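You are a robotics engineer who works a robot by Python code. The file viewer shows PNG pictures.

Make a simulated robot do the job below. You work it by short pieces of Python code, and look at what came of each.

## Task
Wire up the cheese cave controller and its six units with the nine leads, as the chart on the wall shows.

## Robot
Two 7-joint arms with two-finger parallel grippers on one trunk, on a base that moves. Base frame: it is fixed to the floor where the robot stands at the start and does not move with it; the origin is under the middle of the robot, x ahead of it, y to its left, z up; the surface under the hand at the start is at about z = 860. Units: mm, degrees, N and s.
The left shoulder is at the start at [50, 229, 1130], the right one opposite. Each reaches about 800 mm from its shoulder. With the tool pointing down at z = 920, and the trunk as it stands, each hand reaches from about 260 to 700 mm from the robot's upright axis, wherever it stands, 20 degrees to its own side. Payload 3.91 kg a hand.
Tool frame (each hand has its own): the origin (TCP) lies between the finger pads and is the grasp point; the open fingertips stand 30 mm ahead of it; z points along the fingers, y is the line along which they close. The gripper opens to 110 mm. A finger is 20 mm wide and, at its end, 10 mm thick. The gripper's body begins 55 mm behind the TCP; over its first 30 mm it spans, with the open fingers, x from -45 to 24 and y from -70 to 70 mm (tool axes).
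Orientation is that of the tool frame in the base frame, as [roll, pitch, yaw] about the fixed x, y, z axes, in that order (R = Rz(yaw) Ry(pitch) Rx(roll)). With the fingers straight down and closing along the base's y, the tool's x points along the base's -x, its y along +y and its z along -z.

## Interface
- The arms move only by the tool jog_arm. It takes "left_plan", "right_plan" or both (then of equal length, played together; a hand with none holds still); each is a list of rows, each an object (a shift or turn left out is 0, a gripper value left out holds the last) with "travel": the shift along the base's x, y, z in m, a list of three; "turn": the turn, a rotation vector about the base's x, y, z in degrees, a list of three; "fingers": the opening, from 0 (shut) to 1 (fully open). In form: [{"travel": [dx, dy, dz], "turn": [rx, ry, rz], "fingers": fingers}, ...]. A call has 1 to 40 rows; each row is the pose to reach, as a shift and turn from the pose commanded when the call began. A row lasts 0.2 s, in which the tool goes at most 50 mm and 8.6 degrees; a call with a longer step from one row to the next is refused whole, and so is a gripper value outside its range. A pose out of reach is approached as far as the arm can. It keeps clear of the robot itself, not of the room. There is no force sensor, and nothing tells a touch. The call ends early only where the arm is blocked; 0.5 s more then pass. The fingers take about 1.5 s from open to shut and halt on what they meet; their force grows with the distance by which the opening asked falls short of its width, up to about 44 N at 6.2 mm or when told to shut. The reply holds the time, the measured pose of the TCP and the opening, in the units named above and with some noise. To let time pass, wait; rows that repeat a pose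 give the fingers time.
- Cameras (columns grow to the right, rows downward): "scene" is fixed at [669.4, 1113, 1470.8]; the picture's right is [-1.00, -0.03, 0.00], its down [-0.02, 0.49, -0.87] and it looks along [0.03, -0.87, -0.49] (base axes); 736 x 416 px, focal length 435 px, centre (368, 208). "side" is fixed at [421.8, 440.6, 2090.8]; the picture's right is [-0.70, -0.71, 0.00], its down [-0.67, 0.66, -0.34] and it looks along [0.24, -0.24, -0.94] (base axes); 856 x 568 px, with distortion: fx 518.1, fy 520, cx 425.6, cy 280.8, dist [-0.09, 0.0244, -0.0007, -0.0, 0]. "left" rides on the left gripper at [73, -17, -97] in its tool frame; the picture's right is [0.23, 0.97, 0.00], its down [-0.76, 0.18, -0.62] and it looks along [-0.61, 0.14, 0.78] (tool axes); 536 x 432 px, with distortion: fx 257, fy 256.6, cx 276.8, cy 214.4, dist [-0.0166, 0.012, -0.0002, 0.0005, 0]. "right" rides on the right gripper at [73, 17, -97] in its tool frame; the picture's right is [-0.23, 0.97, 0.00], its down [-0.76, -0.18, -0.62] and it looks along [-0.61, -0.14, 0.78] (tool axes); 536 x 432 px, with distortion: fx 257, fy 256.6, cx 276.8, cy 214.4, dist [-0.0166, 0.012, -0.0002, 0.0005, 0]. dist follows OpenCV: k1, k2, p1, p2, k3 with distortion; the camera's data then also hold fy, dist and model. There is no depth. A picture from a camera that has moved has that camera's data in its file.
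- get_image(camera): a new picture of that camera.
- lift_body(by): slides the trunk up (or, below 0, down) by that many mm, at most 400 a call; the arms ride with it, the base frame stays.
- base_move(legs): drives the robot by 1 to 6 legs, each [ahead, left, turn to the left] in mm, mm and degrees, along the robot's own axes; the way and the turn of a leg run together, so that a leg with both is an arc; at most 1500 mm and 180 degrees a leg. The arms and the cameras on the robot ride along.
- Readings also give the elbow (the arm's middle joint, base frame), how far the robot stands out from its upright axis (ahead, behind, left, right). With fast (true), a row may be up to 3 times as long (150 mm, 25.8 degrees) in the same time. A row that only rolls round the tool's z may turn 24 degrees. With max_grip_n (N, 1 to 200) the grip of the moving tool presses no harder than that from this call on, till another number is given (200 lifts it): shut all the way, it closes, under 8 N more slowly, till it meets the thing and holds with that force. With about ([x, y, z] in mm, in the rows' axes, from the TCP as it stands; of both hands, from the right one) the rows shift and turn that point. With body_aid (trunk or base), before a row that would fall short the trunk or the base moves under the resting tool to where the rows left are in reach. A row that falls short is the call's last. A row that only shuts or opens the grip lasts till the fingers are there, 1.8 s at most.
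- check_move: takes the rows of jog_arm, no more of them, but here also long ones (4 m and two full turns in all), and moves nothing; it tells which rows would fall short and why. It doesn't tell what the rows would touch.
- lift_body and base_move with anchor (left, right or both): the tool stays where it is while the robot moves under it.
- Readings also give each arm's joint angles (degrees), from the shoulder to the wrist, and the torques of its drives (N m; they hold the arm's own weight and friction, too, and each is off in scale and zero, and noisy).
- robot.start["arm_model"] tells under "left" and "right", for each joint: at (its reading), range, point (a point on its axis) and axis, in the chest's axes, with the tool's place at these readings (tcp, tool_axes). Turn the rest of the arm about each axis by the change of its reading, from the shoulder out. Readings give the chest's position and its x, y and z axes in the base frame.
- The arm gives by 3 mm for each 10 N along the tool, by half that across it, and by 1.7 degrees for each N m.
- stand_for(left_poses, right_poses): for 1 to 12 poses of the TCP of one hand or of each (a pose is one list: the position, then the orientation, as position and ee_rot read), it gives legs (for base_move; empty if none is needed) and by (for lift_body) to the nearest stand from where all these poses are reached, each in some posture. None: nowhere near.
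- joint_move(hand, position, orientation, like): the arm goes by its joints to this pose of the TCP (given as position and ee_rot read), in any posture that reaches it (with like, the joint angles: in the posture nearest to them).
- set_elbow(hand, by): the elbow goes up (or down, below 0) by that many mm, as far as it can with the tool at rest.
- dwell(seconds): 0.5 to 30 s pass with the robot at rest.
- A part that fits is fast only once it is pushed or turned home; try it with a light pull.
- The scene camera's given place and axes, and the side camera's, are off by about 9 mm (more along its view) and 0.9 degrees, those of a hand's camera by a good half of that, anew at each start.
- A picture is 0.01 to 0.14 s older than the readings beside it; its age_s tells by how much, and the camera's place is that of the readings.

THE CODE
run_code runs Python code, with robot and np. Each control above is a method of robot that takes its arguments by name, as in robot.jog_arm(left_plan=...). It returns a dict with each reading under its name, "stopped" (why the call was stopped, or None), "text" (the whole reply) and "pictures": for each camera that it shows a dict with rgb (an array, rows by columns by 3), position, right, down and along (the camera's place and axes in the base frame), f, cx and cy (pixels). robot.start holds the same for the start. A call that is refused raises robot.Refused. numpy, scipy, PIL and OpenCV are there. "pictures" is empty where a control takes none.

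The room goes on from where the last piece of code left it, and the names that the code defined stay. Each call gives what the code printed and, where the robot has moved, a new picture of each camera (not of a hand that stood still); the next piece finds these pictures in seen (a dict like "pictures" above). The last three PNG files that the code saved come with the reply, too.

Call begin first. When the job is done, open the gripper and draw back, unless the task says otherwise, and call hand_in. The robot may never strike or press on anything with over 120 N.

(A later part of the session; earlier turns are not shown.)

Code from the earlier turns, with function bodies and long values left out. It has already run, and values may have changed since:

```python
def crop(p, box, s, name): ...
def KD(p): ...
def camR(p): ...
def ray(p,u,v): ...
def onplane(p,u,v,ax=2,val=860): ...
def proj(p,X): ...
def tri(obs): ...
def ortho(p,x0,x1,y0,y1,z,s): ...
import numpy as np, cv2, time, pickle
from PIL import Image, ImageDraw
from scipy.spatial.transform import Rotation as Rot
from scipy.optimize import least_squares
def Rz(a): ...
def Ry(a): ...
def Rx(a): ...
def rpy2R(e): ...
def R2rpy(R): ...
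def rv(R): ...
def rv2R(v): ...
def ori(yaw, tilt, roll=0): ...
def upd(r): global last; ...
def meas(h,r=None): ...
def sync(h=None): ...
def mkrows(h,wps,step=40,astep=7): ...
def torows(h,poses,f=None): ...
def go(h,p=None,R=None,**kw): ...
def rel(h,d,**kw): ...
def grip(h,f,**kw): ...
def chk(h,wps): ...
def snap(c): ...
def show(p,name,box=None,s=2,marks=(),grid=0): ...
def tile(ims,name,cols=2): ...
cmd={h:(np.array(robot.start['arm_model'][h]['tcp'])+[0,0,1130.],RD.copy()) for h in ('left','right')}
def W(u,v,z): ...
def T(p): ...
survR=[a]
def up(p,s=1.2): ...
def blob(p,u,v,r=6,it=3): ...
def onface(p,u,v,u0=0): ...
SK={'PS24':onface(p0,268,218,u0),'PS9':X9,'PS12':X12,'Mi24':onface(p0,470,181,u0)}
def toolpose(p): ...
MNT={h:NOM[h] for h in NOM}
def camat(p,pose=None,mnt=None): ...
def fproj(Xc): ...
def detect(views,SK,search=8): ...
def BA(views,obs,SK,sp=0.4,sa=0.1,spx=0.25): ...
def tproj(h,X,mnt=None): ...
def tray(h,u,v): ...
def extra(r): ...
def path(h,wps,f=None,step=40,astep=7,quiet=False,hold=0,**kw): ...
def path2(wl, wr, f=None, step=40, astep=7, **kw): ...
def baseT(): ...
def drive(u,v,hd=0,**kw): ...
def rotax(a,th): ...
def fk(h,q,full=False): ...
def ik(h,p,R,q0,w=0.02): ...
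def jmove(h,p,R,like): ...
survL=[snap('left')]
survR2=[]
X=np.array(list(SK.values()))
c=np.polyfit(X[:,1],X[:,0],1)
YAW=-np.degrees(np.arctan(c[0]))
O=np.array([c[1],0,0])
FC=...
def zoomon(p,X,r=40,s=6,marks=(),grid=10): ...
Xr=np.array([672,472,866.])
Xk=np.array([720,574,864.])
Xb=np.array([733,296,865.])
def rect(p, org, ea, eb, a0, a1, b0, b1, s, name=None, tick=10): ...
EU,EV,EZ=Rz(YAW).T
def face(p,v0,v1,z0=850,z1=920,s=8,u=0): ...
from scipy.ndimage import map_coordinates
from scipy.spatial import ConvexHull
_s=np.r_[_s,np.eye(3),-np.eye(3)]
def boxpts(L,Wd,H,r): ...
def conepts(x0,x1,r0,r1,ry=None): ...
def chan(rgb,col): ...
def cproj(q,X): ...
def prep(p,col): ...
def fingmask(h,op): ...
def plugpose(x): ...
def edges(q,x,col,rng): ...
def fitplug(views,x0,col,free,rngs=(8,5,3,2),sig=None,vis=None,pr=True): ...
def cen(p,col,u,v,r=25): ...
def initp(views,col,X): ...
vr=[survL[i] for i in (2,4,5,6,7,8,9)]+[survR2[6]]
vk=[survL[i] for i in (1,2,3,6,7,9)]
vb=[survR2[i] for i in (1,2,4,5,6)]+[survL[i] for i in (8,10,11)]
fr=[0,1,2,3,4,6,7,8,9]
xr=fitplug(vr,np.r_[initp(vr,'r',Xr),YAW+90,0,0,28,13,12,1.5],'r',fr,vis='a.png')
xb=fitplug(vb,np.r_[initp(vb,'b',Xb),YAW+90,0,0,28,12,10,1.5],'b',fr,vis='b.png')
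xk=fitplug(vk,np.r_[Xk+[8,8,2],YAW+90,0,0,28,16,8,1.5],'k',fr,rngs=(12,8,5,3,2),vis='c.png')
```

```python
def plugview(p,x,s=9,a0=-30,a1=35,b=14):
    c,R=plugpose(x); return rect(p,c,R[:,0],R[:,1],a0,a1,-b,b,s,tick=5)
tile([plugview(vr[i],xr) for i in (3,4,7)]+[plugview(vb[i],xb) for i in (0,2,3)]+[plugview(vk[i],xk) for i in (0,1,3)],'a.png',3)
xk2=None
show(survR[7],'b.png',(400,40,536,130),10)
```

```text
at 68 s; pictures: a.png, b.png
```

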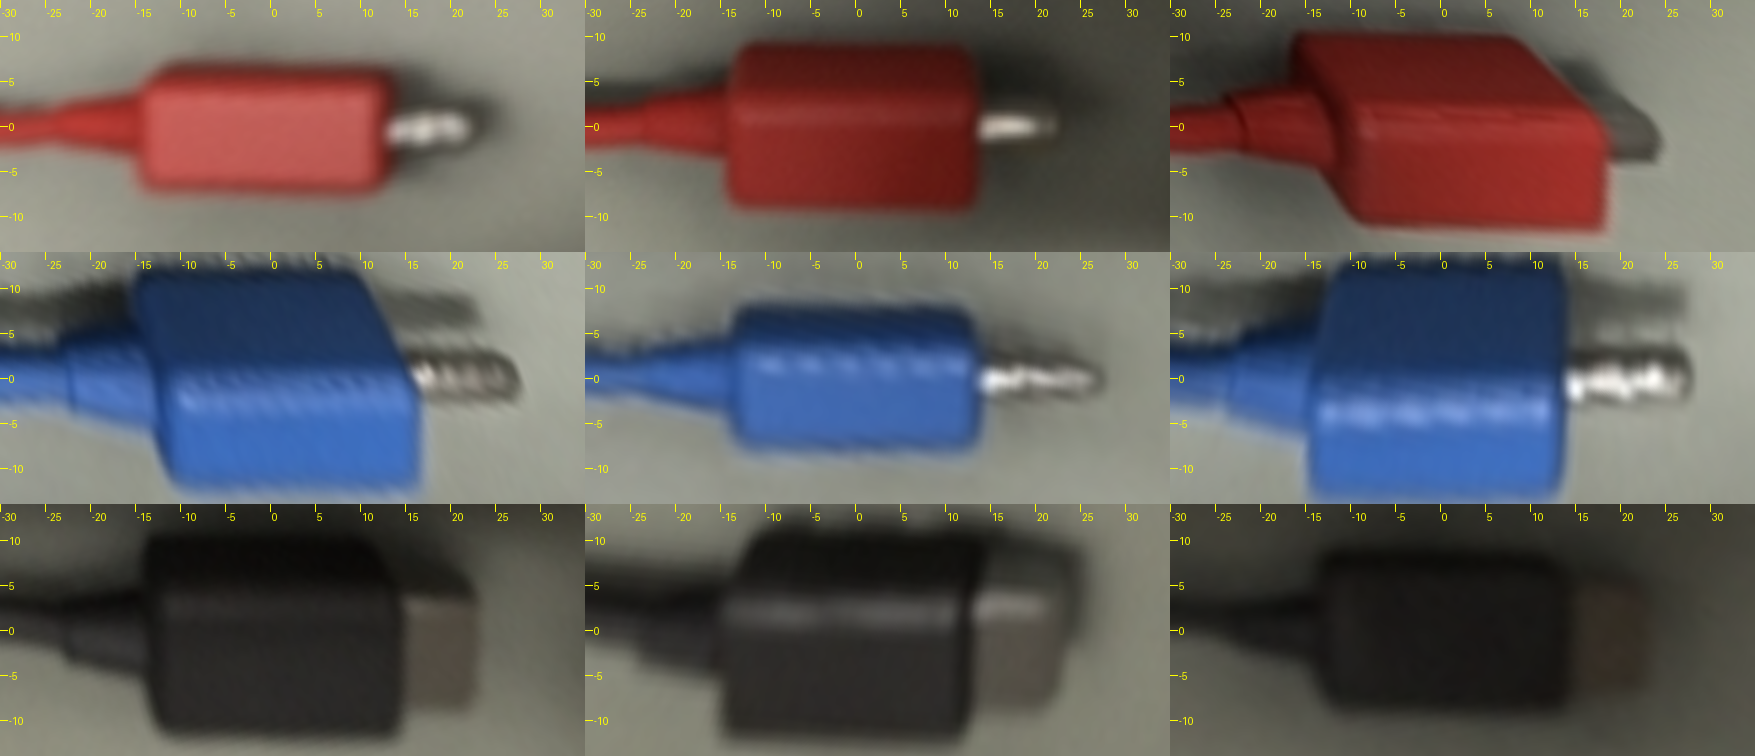

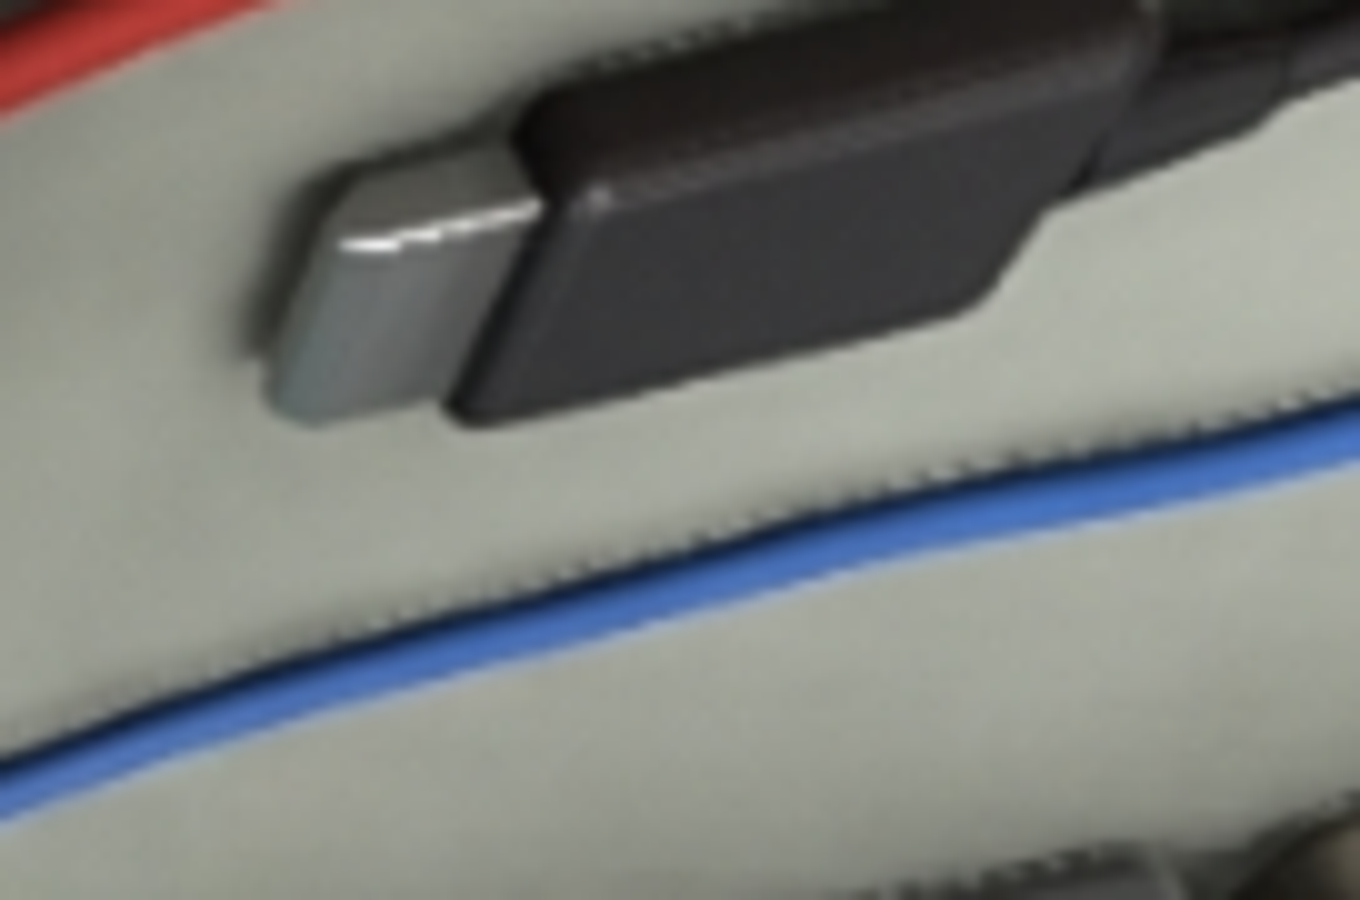

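```python
grip('right',30); grip('left',110)
path2([(W(-260,480,1040),ori(YAW-20,40))],[(W(-150,330,960),ori(YAW,22))])
g1=snap('left'); gr1=cmd['right']
go('right',W(-150,330,960),ori(YAW-65,22))
g2=snap('left'); gr2=cmd['right']
t,R=gr1; a=rect(g1,t+R@[0,0,0],-R[:,0],-R[:,2],-130,90,-50,200,3.5)
t,R=gr2; b=rect(g2,t+R@[20,0,0],-R[:,1],-R[:,2],-110,110,-50,200,3.5)
tile([a,b],'a.png',2); tile([up(g1,1.6),up(g2,1.6)],'b.png',2)
```

```text
right opening 29.7 None
left opening 109.7 None
left t 71.8 T [-259.8  478.9 1039.5] err [ 0.1 -1.1 -0.5] [ 0.1 -0.2  0.1] open 109.7 q [ 100   60  -87  140 -114   74 -116]
right t 71.8 T [-149.5  328.6  959.6] err [ 0.4 -1.4 -0.4] [ 0.3 -0.1  0. ] open 29.7 q [  97   14  -98   93 -105   79  -98]
right t 74.3 T [-150.3  329.5  961.5] err [-0.4 -0.5  1.5] [ 0.1  0.  -0.2] open 29.7 q [ 96   0 -98  71 -97 100 -44]
at 74 s; pictures: scene, right, left, side, a.png, b.png
```

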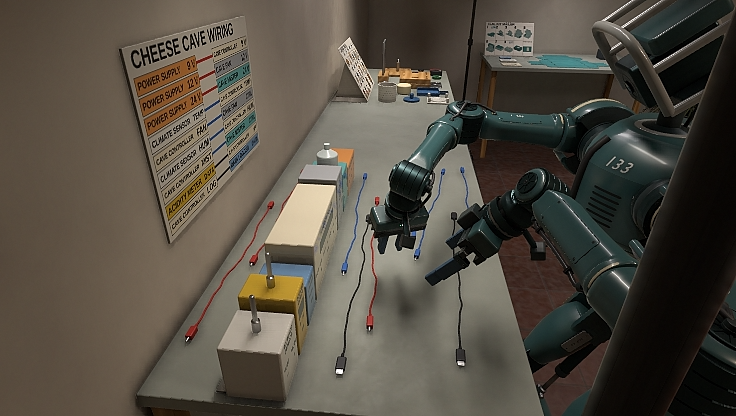

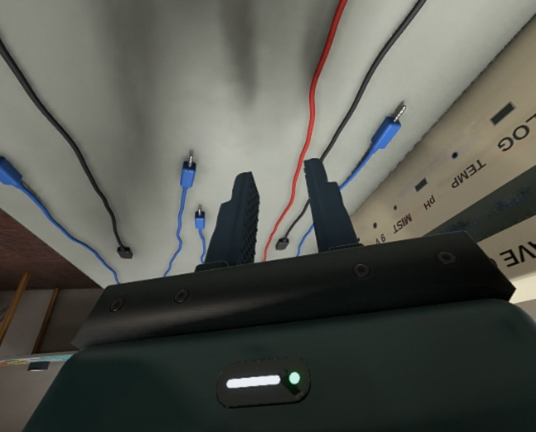

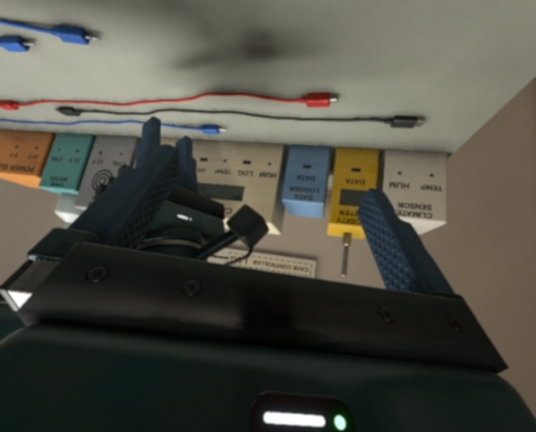

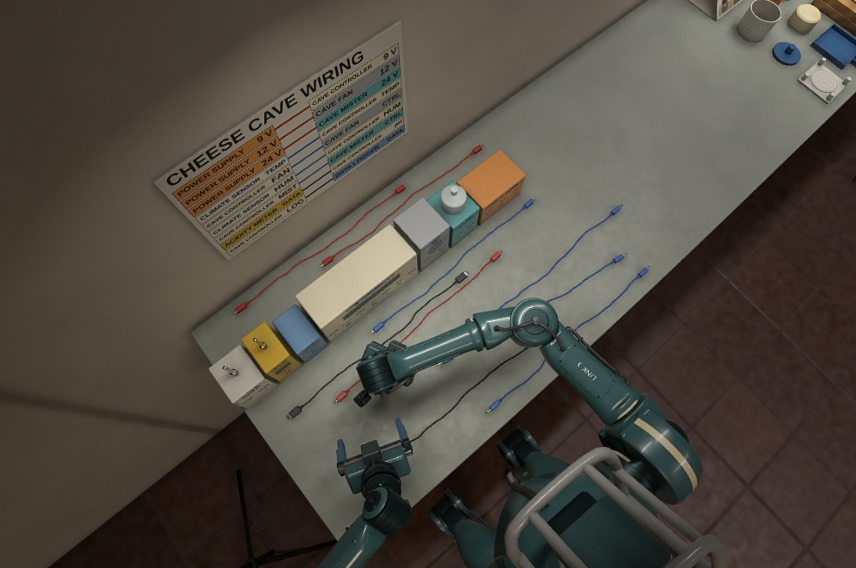

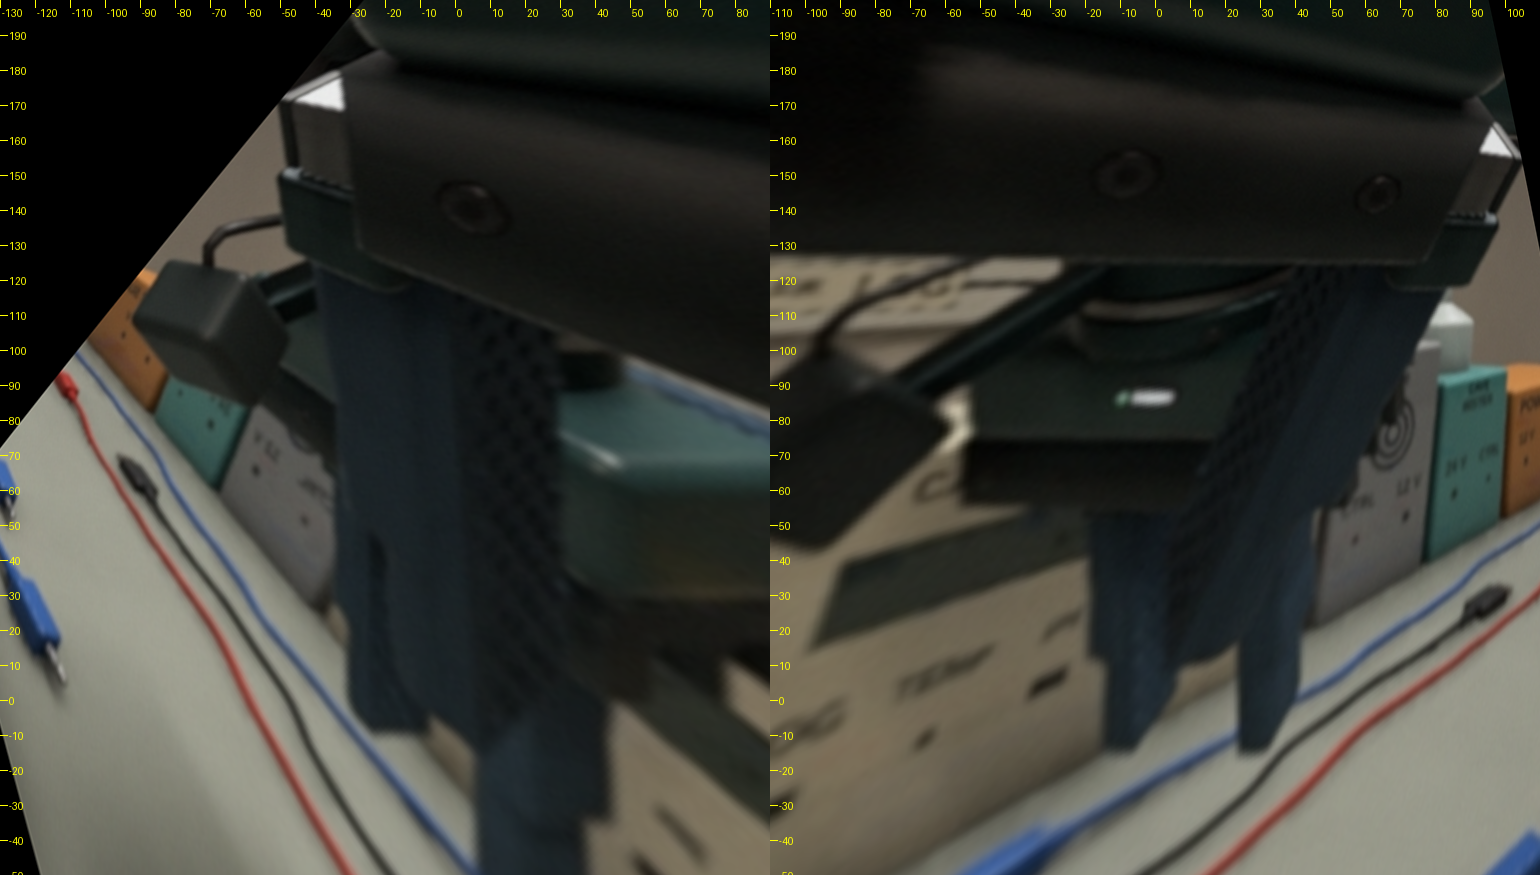

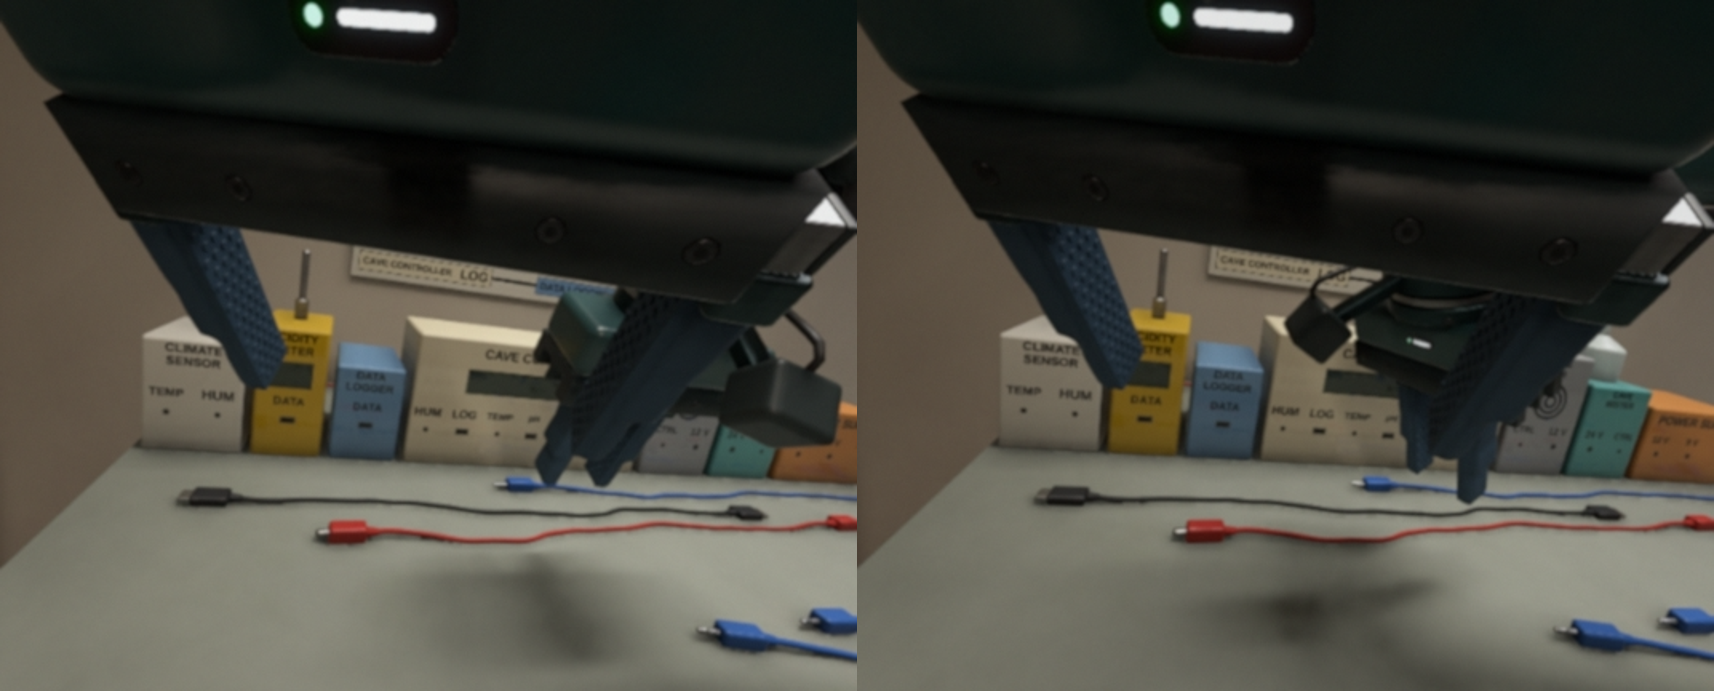

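```python
TILT=22; ZT=861.1
DIM={'r':[27.5,12.0,12.7,2.3],'b':[27.5,11.0,11.8,2.4],'k':[27.3,15.95,8.4,2.4]}
ZC={'r':867.2,'b':866.5,'k':865.0}; TIP={'r':23.5,'b':27.5,'k':23.0}
def gpose(x,up=0,back=10,clear=1.2,tilt=None,roll=0):
    R=ori(x[3],TILT if tilt is None else tilt,roll); c=np.array(x[:3])-Rz(x[3])[:,0]*back; c[2]=ZT+clear+up
    return c-R@[10,0,30],R
def px0(u,v,yaw,col): return np.r_[W(u,v,ZC[col]),YAW+yaw,0,0,DIM[col]]
def look(h,x,col,vis=None,rngs=(8,5,3,2),recen=False,free=(0,1,3)):
    p=snap(h); x=np.array(x,float)
    if recen:
        q=camat(p); x[:3]=onplane(q,*cen(p,col,*proj(q,x[:3])[0],recen),2,ZC[col])
    return fitplug([p],x,col,list(free),rngs=rngs,vis=vis),p
go('left',W(-250,600,1050),ori(YAW,22))
vs=[survR[i] for i in (4,6,7,8,9)]
x=fitplug(vs,np.r_[initp(vs,'r',W(-92,-33,867)),YAW-90,0,0,DIM['r']],'r',[0,1,2,3])
path('right',[(W(-150,250,980),ori(YAW-70,22)),gpose(x,60)])
ims=[]
x,p=look('right',x,'r',ims)
go('right',*gpose(x,20))
x,p=look('right',x,'r',ims)
tile(ims,'a.png',2)
```

```text
left t 75.6 T [-247.9  600.1 1051.7] err [ 2.1 -0.   1.7] [ 0.1 -0.2  0.1] open 109.7 q [ 103   70  -84  127  -94   89 -124]
fit [-90.2  -30.75 866.92] yaw -91.8 [ 0.   0.  27.5 12.  12.7  2.3] n [56, 73, 76, 75, 84] medres 0.585
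right t 78.0 T [-89.9 -20.7 953.9] err [-0.2 -2.   0. ] [0.  0.3 0.1] open 29.7 q [  96   40 -101   71 -102   97  -57]
fit [-90.43 -29.92 866.92] yaw -88.7 [ 0.   0.  27.5 12.  12.7  2.3] n [58] medres 0.285
right t 78.8 T [-90.3 -19.4 913.5] err [ 0.3 -1.4 -0.4] [-0.1  0.   0. ] open 29.7 q [  92   40 -102   72 -104   92  -58]
fit [-90.9  -29.97 866.92] yaw -88.8 [ 0.   0.  27.5 12.  12.7  2.3] n [62] medres 0.29
Traceback (most recent call last):
  File "code22", line 22, in <module>
    tile(ims,'a.png',2)
    ~~~~^^^^^^^^^^^^^^^
ValueError: max() iterable argument is empty
at 79 s; pictures: scene, right, left, side
```

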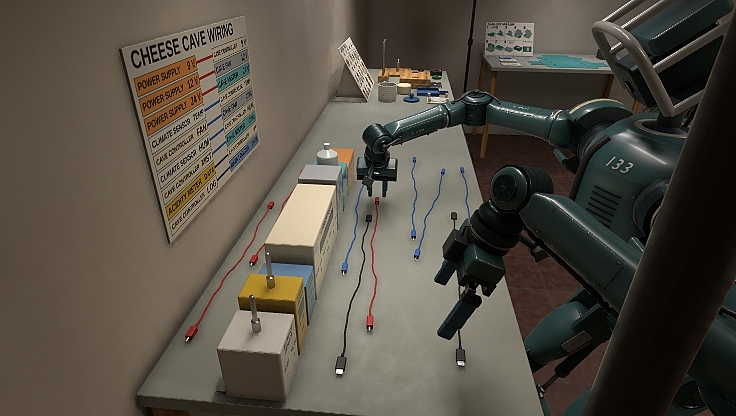

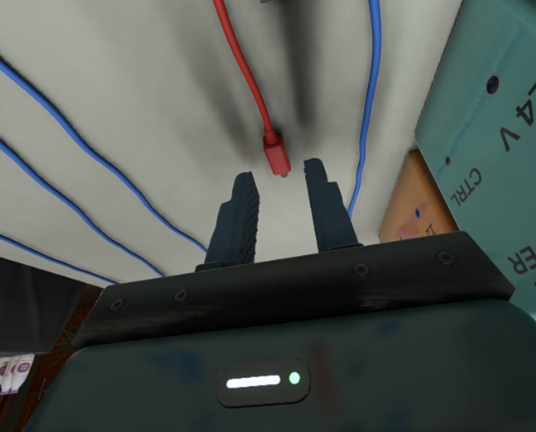

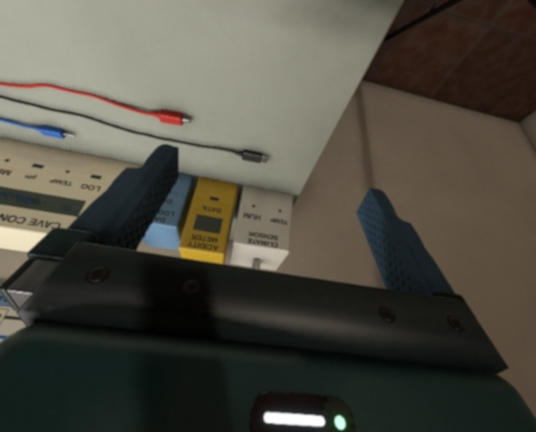

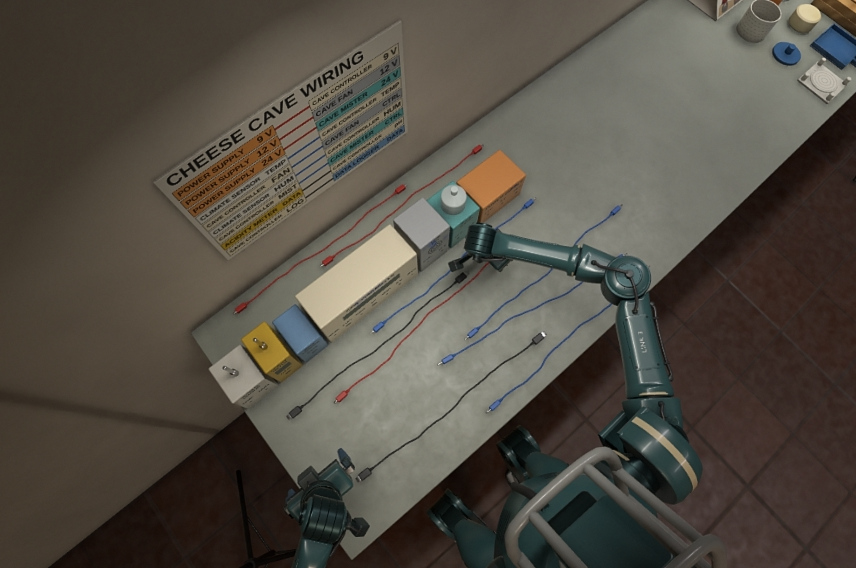

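```python
class VL(list):
    def __bool__(s): return True
def adj(h,p,K=0.7):
    t,R=p.get('pose') or toolpose(p); c,C=cmd[h]; cmd[h]=(c+K*(t-c),rv2R(K*rv(R@C.T))@C)
def intool(p,x):
    t,R=p.get('pose') or toolpose(p); c,Rp=plugpose(x); return (c-t)@R, R.T@Rp
ims=VL()
adj('right',p); go('right',*gpose(x,0),step=10)
x,p1=look('right',x,'r',ims); print(intool(p1,x)[0], 'corner z',(toolpose(p1)[0]+toolpose(p1)[1]@[10,0,30])[2])
grip('right',0); p2=snap('right')
rel('right',[0,0,25],step=10); p3=snap('right')
tile([show(p,None,(240,125,330,205),7,grid=10) for p in (p1,p2,p3)],'a.png',3)
```

```text
right t 79.5 T [-90.5 -16.5 895. ] err [0.8 1.5 1.1] [-0.1  0.   0.2] open 29.7 q [  90   40 -103   72 -104   90  -57]
fit [-90.87 -29.57 866.92] yaw -88.8 [ 0.   0.  27.5 12.  12.7  2.3] n [61] medres 0.275
[-1.06  0.08 30.47] corner z 863.1985062180278
right opening 11.8 None
right t 81.3 T [-90.1 -16.3 918.9] err [1.2 1.7 0. ] [-0.1  0.1  0.1] open 11.8 q [  93   41 -102   73 -104   93  -58]
at 81 s; pictures: scene, right, side, a.png
```

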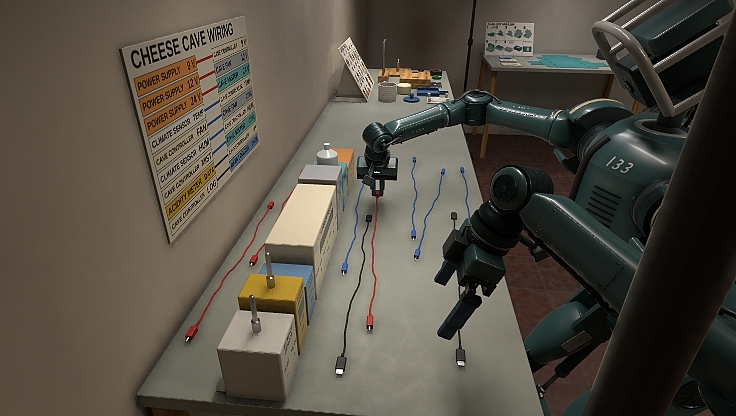

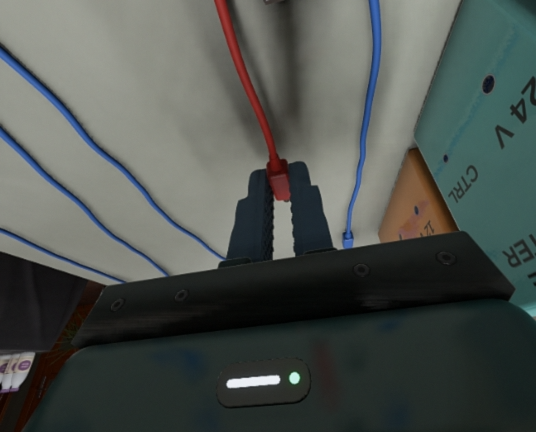

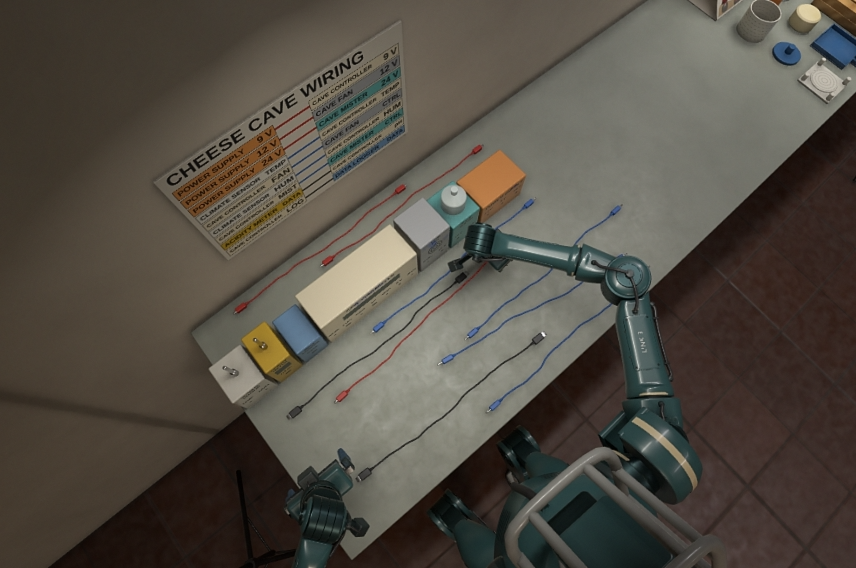

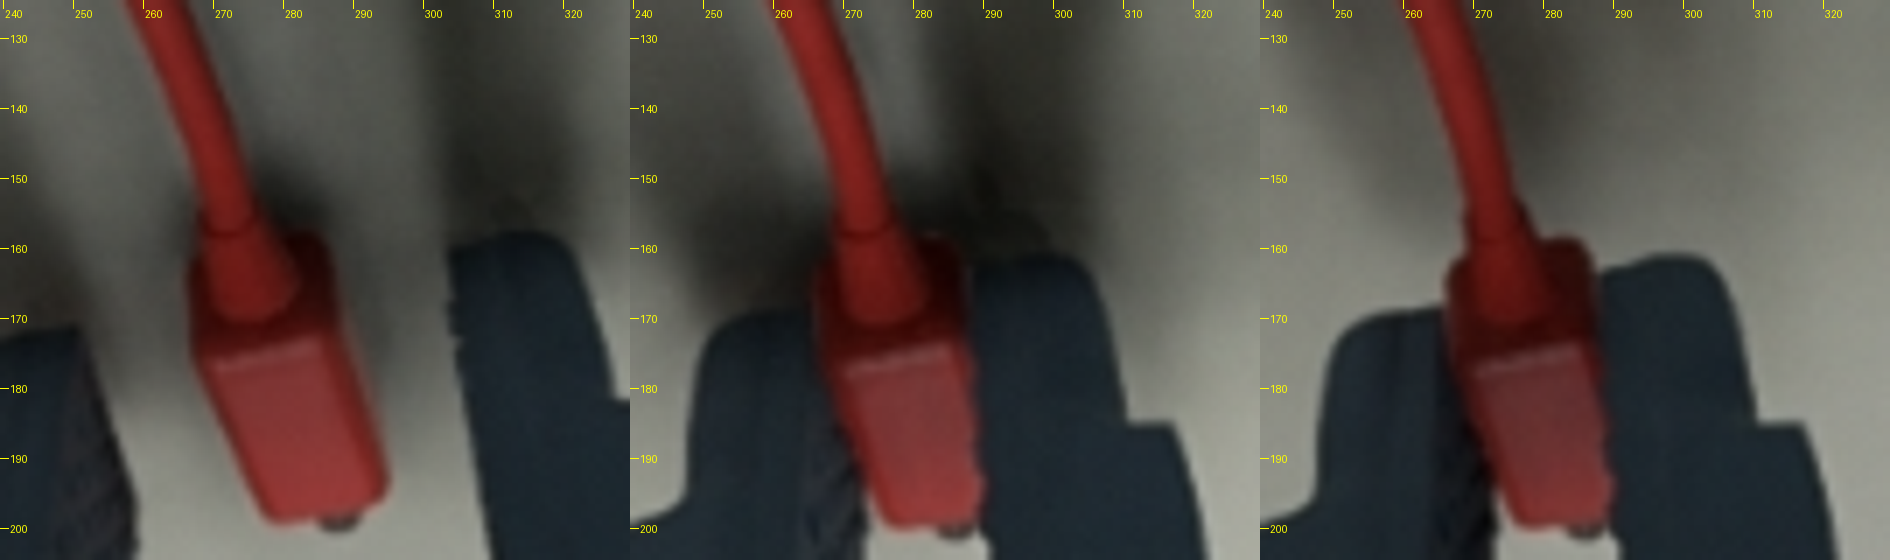

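```python
def fingmask(h,op,near_only=False):
    m=np.zeros((432,536),np.uint8); w=op/2+.4
    for s in(-1,1):
        if near_only and s*MNT[h][0][1]<0: continue
        for (z0,z1,th) in((-55,8,18),(8,29.5,10)):
            uv=tproj(h,[(x,s*y,z) for x in(-10.5,10.5) for y in(w,w+th) for z in(z0,z1)])
            cv2.fillConvexPoly(m,np.round(uv[ConvexHull(uv).vertices]).astype(np.int32),1)
    uv=tproj(h,[(x,y,z) for x in(-24,18) for y in(-70,70) for z in(-53,-70)]); cv2.fillConvexPoly(m,np.round(uv[ConvexHull(uv).vertices]).astype(np.int32),1)
    return cv2.dilate(m,np.ones((5,5),np.uint8))
RV=ori(0,TILT)
def virt(p,held=False):
    q=dict(p); q['pose']=(np.zeros(3),RV)
    if held: q['fm']=fingmask(p['cam'],p['open'],True)
    return q
def tovirt(p,x):
    c,R=intool(p,x); e=Rot.from_matrix(RV@R).as_euler('ZYX',degrees=True); return np.r_[RV@c,e,x[6:]]
def pinpts(col):
    if col=='k': return boxpts(14,12,4.6,1.6)+[TIP['k']-7,0,0]
    r={'r':2.75,'b':1.75}[col]; return np.r_[_s*r+[TIP[col]-r,0,0],conepts(13,13,r,r)]
def overlay(p,xv,col,box=None,s=8,extra_pts=None):
    q=prep(virt(p),col); c,R=plugpose(xv)
    if box is None: u,v=cproj(q,c[None]+[6,0,0])[0]; box=[int(u-30),int(v-35),int(u-30)+60,int(v-35)+70]
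    im=show(p,None,box,s,grid=10); d=ImageDraw.Draw(im); TT=lambda w:[tuple(a) for a in ((w+.5-box[:2])*s-.5)]
    for pts,cl in((boxpts(*xv[6:10]),(0,255,0)),(pinpts(col),(255,255,0))):
        uv=cproj(q,c+pts@R.T); d.polygon(TT(uv[ConvexHull(uv).vertices]),outline=cl)
    return im
xv=tovirt(p1,x); print(xv)
a=fitplug([virt(p1)],xv,'r',[0,1,3],rngs=(3,2),pr=False,vis=ims); print(a)
b=fitplug([virt(p3,True)],xv,'r',[0,1,3],rngs=(3,2),pr=False,vis=ims); print(b)
c_=fitplug([virt(p3,True)],xv,'r',[0,1,2,3,4],rngs=(3,2),pr=False); print(c_)
z=b.copy(); z[[1,3]]=0
tile([overlay(p1,a,'r'),overlay(p3,b,'r'),overlay(p3,z,'r')],'a.png',3); tile(ims,'b.png',3)
```

```text
[ 12.4    0.08 -27.86  -0.16   0.08   0.07  27.5   12.    12.7    2.3 ]
[ 12.4    0.08 -27.86  -0.16   0.08   0.07  27.5   12.    12.7    2.3 ]
[ 13.3   -0.74 -27.86  -2.5    0.08   0.07  27.5   12.    12.7    2.3 ]
[ 13.66  -0.87 -28.35  -2.9    1.82   0.07  27.5   12.    12.7    2.3 ]
at 81 s; pictures: a.png, b.png
```

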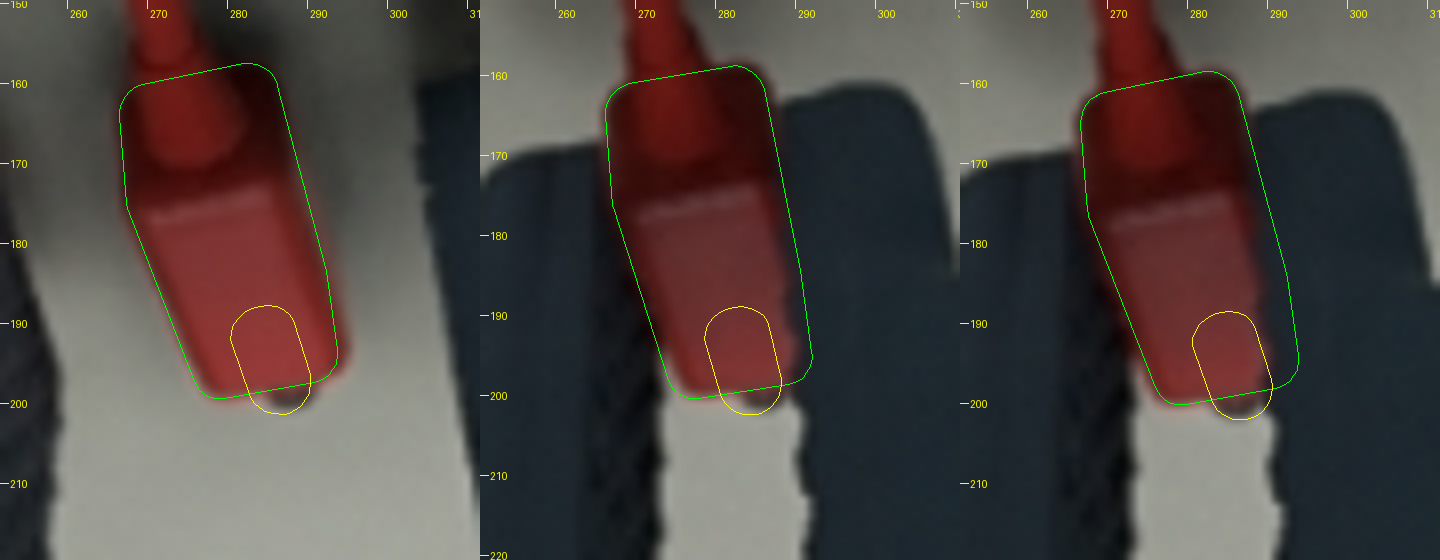

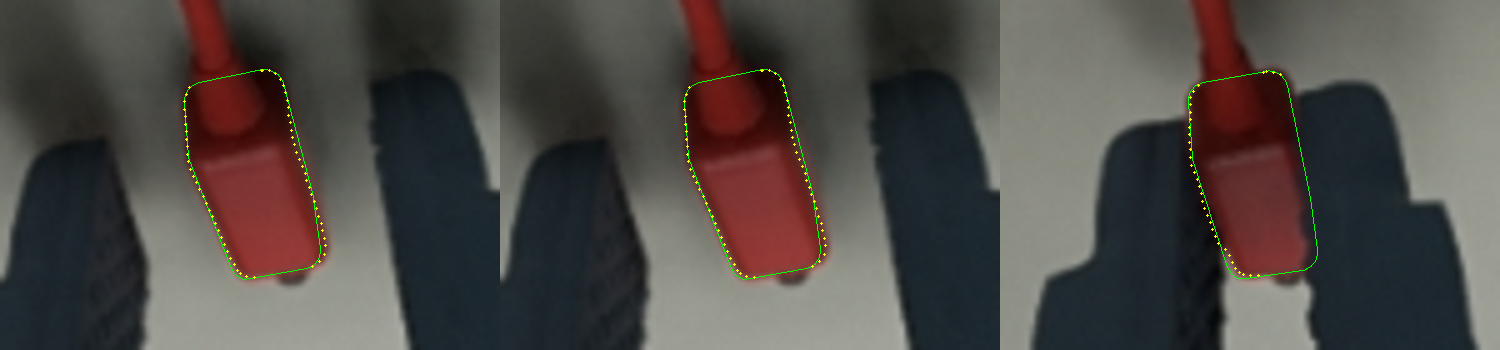

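```python
def plugtool(h,u,v,z,yaw,xv):
    # tool pose that puts the held plug's centre at (u,v,z), level, heading yaw
    R=ori(YAW+yaw,TILT); return W(u,v,z)-Rz(YAW+yaw)@xv[:3],R
xv=z
path('right',[plugtool('right',-130,-70,890,-90,xv),plugtool('right',-140,-160,885,-90,xv)],step=20)
drive(-650,40)
print(T(cmd['right'][0]))
```

```text
right t 83.2 T [-139.9 -146.7  913.3] err [0.1 0.  0.4] [-0.  -0.1  0.1] open 11.8 q [  94   59 -104   79 -107   88  -68]
base [-655.33   36.93   -0.39] None chest z 1135.8
[-145.1  -441.03  913.6 ]
at 87 s; pictures: scene, right, left, side
```

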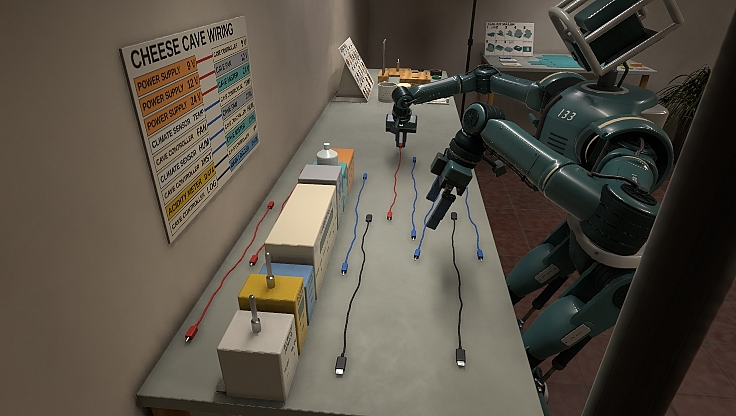

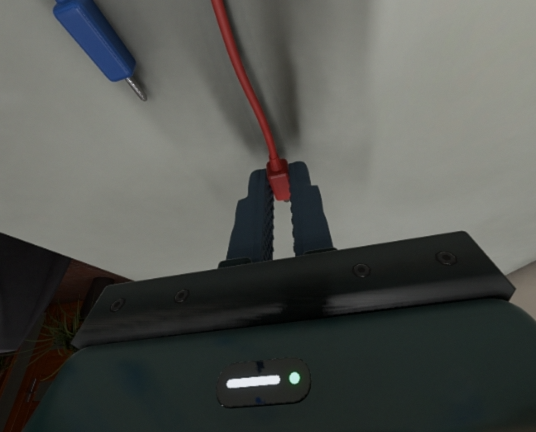

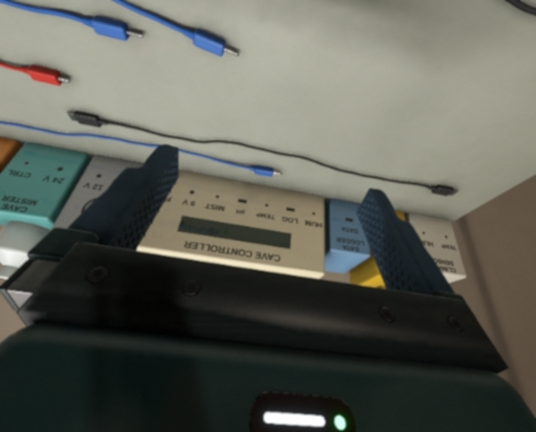

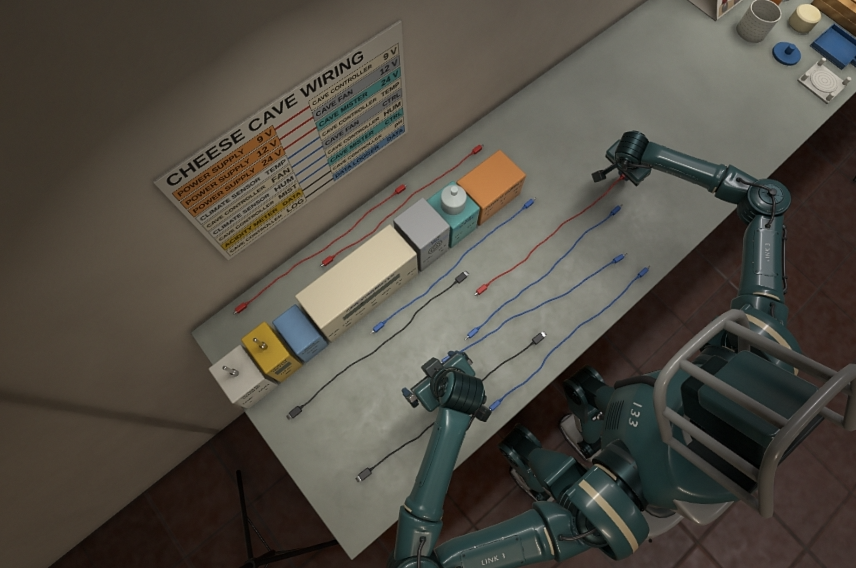

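```python
go('right',*plugtool('right',-145,-455,868,-90,xv),step=10)
grip('right',28); rel('right',[0,0,60])
go('right',W(-170,-200,1000),ori(YAW-70,TILT))
grip('left',34); grip('right',34)
drive(-650,330)
vs=[survR[i] for i in (6,7,8,9,10)]
ka=fitplug(vs,px0(-77,67,-90,'k'),'k',[0,1,3],rngs=(12,8,5,3,2))
kb=xk.copy(); kb[4]=0
path2([(W(-130,570,1000),ori(YAW+80,TILT)),gpose(kb,50)],[(W(-130,80,1000),ori(YAW-80,TILT)),gpose(ka,50)])
ims=VL()
ka,pa=look('right',ka,'k',ims); kb,pb=look('left',kb,'k',ims); tile(ims,'a.png')
```

```text
right t 87.5 T [-145.7 -442.2  895.5] err [-0.7 -0.4 -0.4] [-0.1 -0.1  0.3] open 11.8 q [  92   59 -104   79 -108   85  -68]
right opening 28.2 None
right t 89.1 T [-145.6 -442.8  954.4] err [-0.6 -1.  -1.5] [-0.1 -0.1  0.3] open 28.2 q [  97   60 -102   80 -106   93  -71]
right t 90.9 T [-169.9 -201.5  997.7] err [-0.  -1.5 -2.3] [-0.2 -0.1  0. ] open 28.2 q [ 100   41  -97  102 -100  103  -52]
left opening 34.1 None
right opening 33.4 None
base [-648.02  331.46   -0.19] None chest z 1136.7
fit [-75.92  74.19 865.  ] yaw -98.7 [ 0.    0.   27.3  15.95  8.4   2.4 ] n [0, 47, 49, 40, 43] medres 0.62
left t 99.7 T [-77.3 573.4 944. ] err [-1.2 -1.1  0.1] [ 0.2  0.1 -0.1] open 34.1 q [  95   28 -102   69  -99   98  -48]
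right t 99.7 T [-74.1  85.3 943.8] err [-0.1 -0.7 -0.1] [-0.2  0.3 -0.3] open 33.4 q [  92   24  -98   63 -100  101  -44]
fit [-77.57  73.28 865.  ] yaw -95.7 [ 0.    0.   27.3  15.95  8.4   2.4 ] n [45] medres 0.575
fit [-77.07 585.43 864.98] yaw 91.6 [ 0.    0.   27.32 15.95  8.4   2.43] n [57] medres 0.195
at 100 s; pictures: scene, right, left, side, a.png
```

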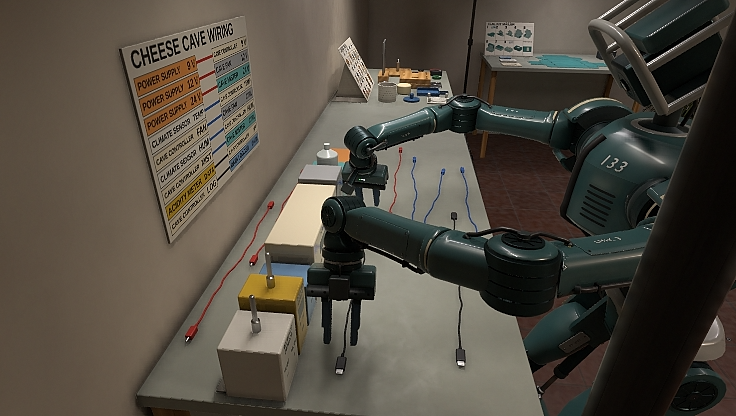

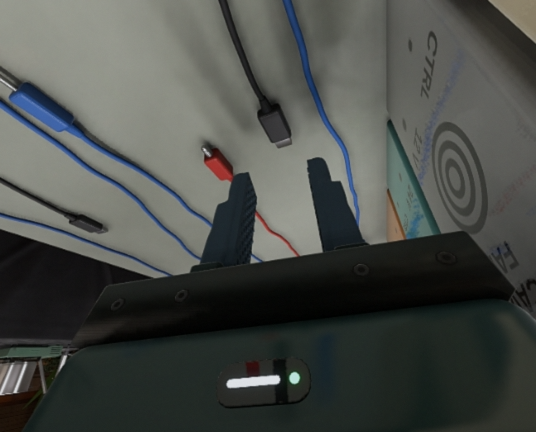

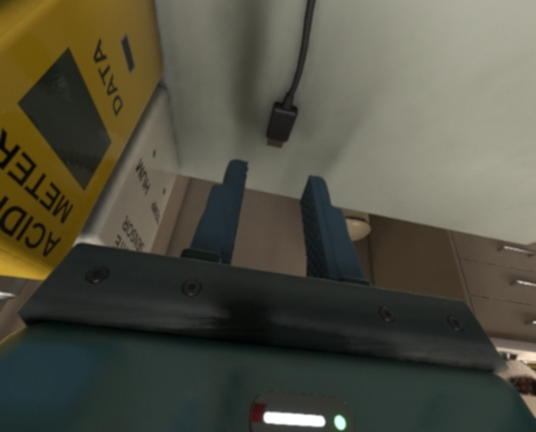

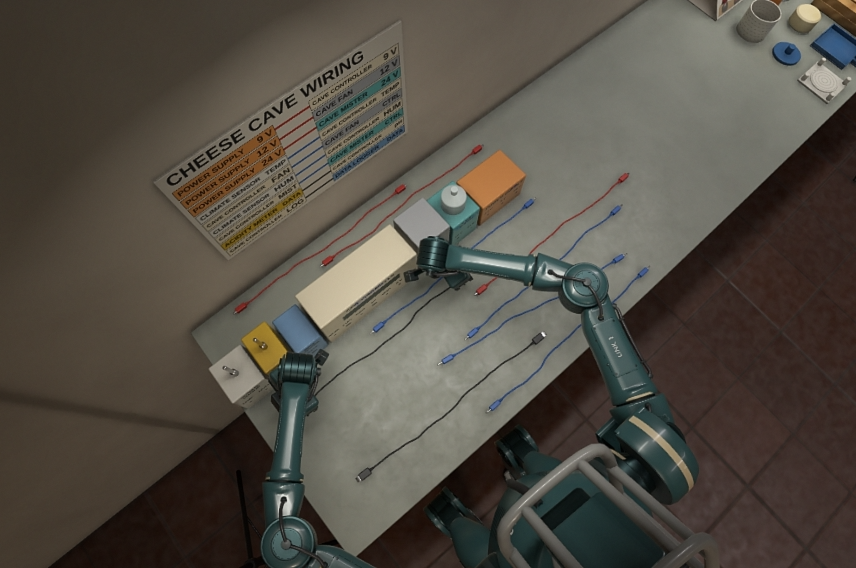

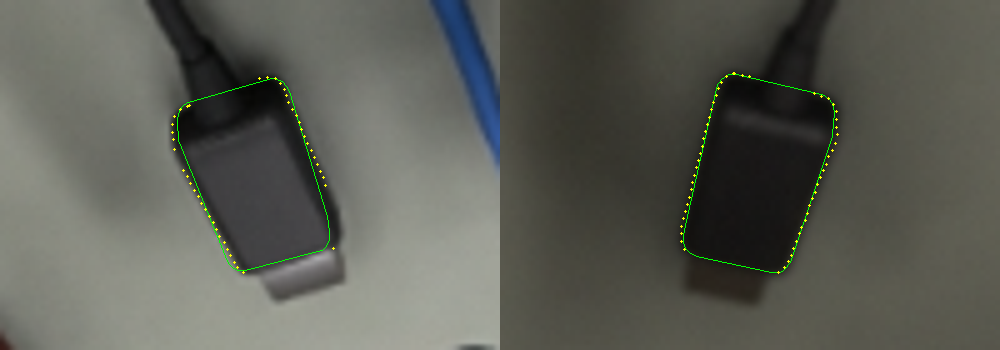

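```python
def sdist(uv,pts):
    eq=ConvexHull(uv).equations; return (pts@eq[:,:2].T+eq[:,2]).max(1)
def fitplug(views,x0,col,free,rngs=(8,5,3,2),sig=None,vis=None,pr=True):
    qs=[prep(p,col) for p in views]; x=np.array(x0,float); x0=x.copy()
    sig=np.array([20,20,5,20,5,5,5,5,5,1.]) if sig is None else np.array(sig,float)
    for rng in rngs:
        E=[edges(q,x,col,rng) for q in qs]; xb_=x.copy()
        def res(y):
            z=xb_.copy(); z[free]+=y; c,R=plugpose(z); X=c+boxpts(*z[6:10])@R.T; o=[]
            for q,e in zip(qs,E):
                if len(e): o.append(sdist(cproj(q,X),e[:,:2])/0.5)
            return np.r_[np.concatenate(o),((z-x0)/sig)[free]*2]
        def jac(y):
            return np.array([(res(y+d)-res(y-d))/.1 for d in np.eye(len(free))*.05]).T
        s=least_squares(res,np.zeros(len(free)),jac,loss='soft_l1',max_nfev=15); x[free]+=s.x
    if pr: print('fit',T(x[:3]),'yaw',round(x[3]-YAW,1),x[4:6],x[6:] if 7 in free else '','n',[len(e) for e in E],'medres',(np.median(np.abs(s.fun))*.5).round(2))
    if vis:
        ims=[]
        for p,q,e in zip(views,qs,E):
            c,R=plugpose(x); u,v=cproj(q,c[None])[0]; box=[int(u-40),int(v-38),int(u-40)+80,int(v-38)+80]; im=show(p,None,box,5); d=ImageDraw.Draw(im)
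            TT=lambda w:[tuple(a) for a in ((w+.5-box[:2])*5-.5)]
            for pts,cl in((boxpts(*x[6:10]),(0,255,0)),(pinpts(col),(255,0,255))):
                uv=cproj(q,c+pts@R.T); d.polygon(TT(uv[ConvexHull(uv).vertices]),outline=cl)
            for a in TT(e[:,:2]): d.ellipse([a[0]-1,a[1]-1,a[0]+1,a[1]+1],fill=(255,255,0))
            ims.append(im)
        if isinstance(vis,str): tile(ims,vis,min(4,len(ims)))
        else: vis+=ims
    return x
def chan(rgb,col):
    a=rgb.astype(float)
    if col=='r': return np.clip((a[...,0]-(a[...,1]+a[...,2])/2)/(a.sum(2)/3+25),0,.8)
    if col=='b': return np.clip((a[...,2]-a[...,0])/(a.sum(2)/3+25),0,.6)
    return -np.sqrt(a.mean(2))/5
xr=fitplug(vr,xr,'r',fr,rngs=(3,2)); xb=fitplug(vb,xb,'b',fr,rngs=(3,2)); xk=fitplug(vk+[pb],xk,'k',fr,rngs=(3,2,2))
ka=fitplug(vs[1:]+[pa],px0(-77.5,73,-90,'k'),'k',fr,rngs=(6,4,3,2),vis='b.png')
ims=VL(); fitplug([pa],ka,'k',[0,1,3],vis=ims); fitplug([pb],xk,'k',[0,1,3],vis=ims);  print(fitplug([virt(p1)],xv,'r',[0,1,3],rngs=(3,2),pr=False,vis=ims)); tile(ims,'a.png',3)
```

```text
fit [-117.67  481.14  867.11] yaw 93.9 [-0.88  0.  ] [27.67 12.43 13.47  2.79] n [65, 88, 61, 54, 83, 66, 120, 82] medres 0.24
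fit [-42.11 310.92 866.49] yaw 91.9 [-0.82  0.  ] [27.78 11.39 12.35  2.95] n [56, 81, 40, 60, 58, 50, 74, 65] medres 0.15
fit [-76.87 586.12 865.36] yaw 90.2 [0.06 0.  ] [27.2  16.23  8.84  2.57] n [64, 54, 50, 42, 45, 67, 57] medres 0.26
fit [-76.99  73.31 865.94] yaw -90.4 [-0.62  0.  ] [27.62 16.51  9.22  2.82] n [87, 76, 58, 52, 56] medres 0.16
fit [-77.14  73.66 865.94] yaw -89.7 [-0.62  0.  ]  n [56] medres 0.08
fit [-77.04 585.2  865.36] yaw 89.7 [0.06 0.  ]  n [56] medres 0.06
[ 12.48   0.14 -27.86   1.11   0.08   0.07  27.5   12.    12.7    2.3 ]
at 100 s; pictures: b.png, a.png
```

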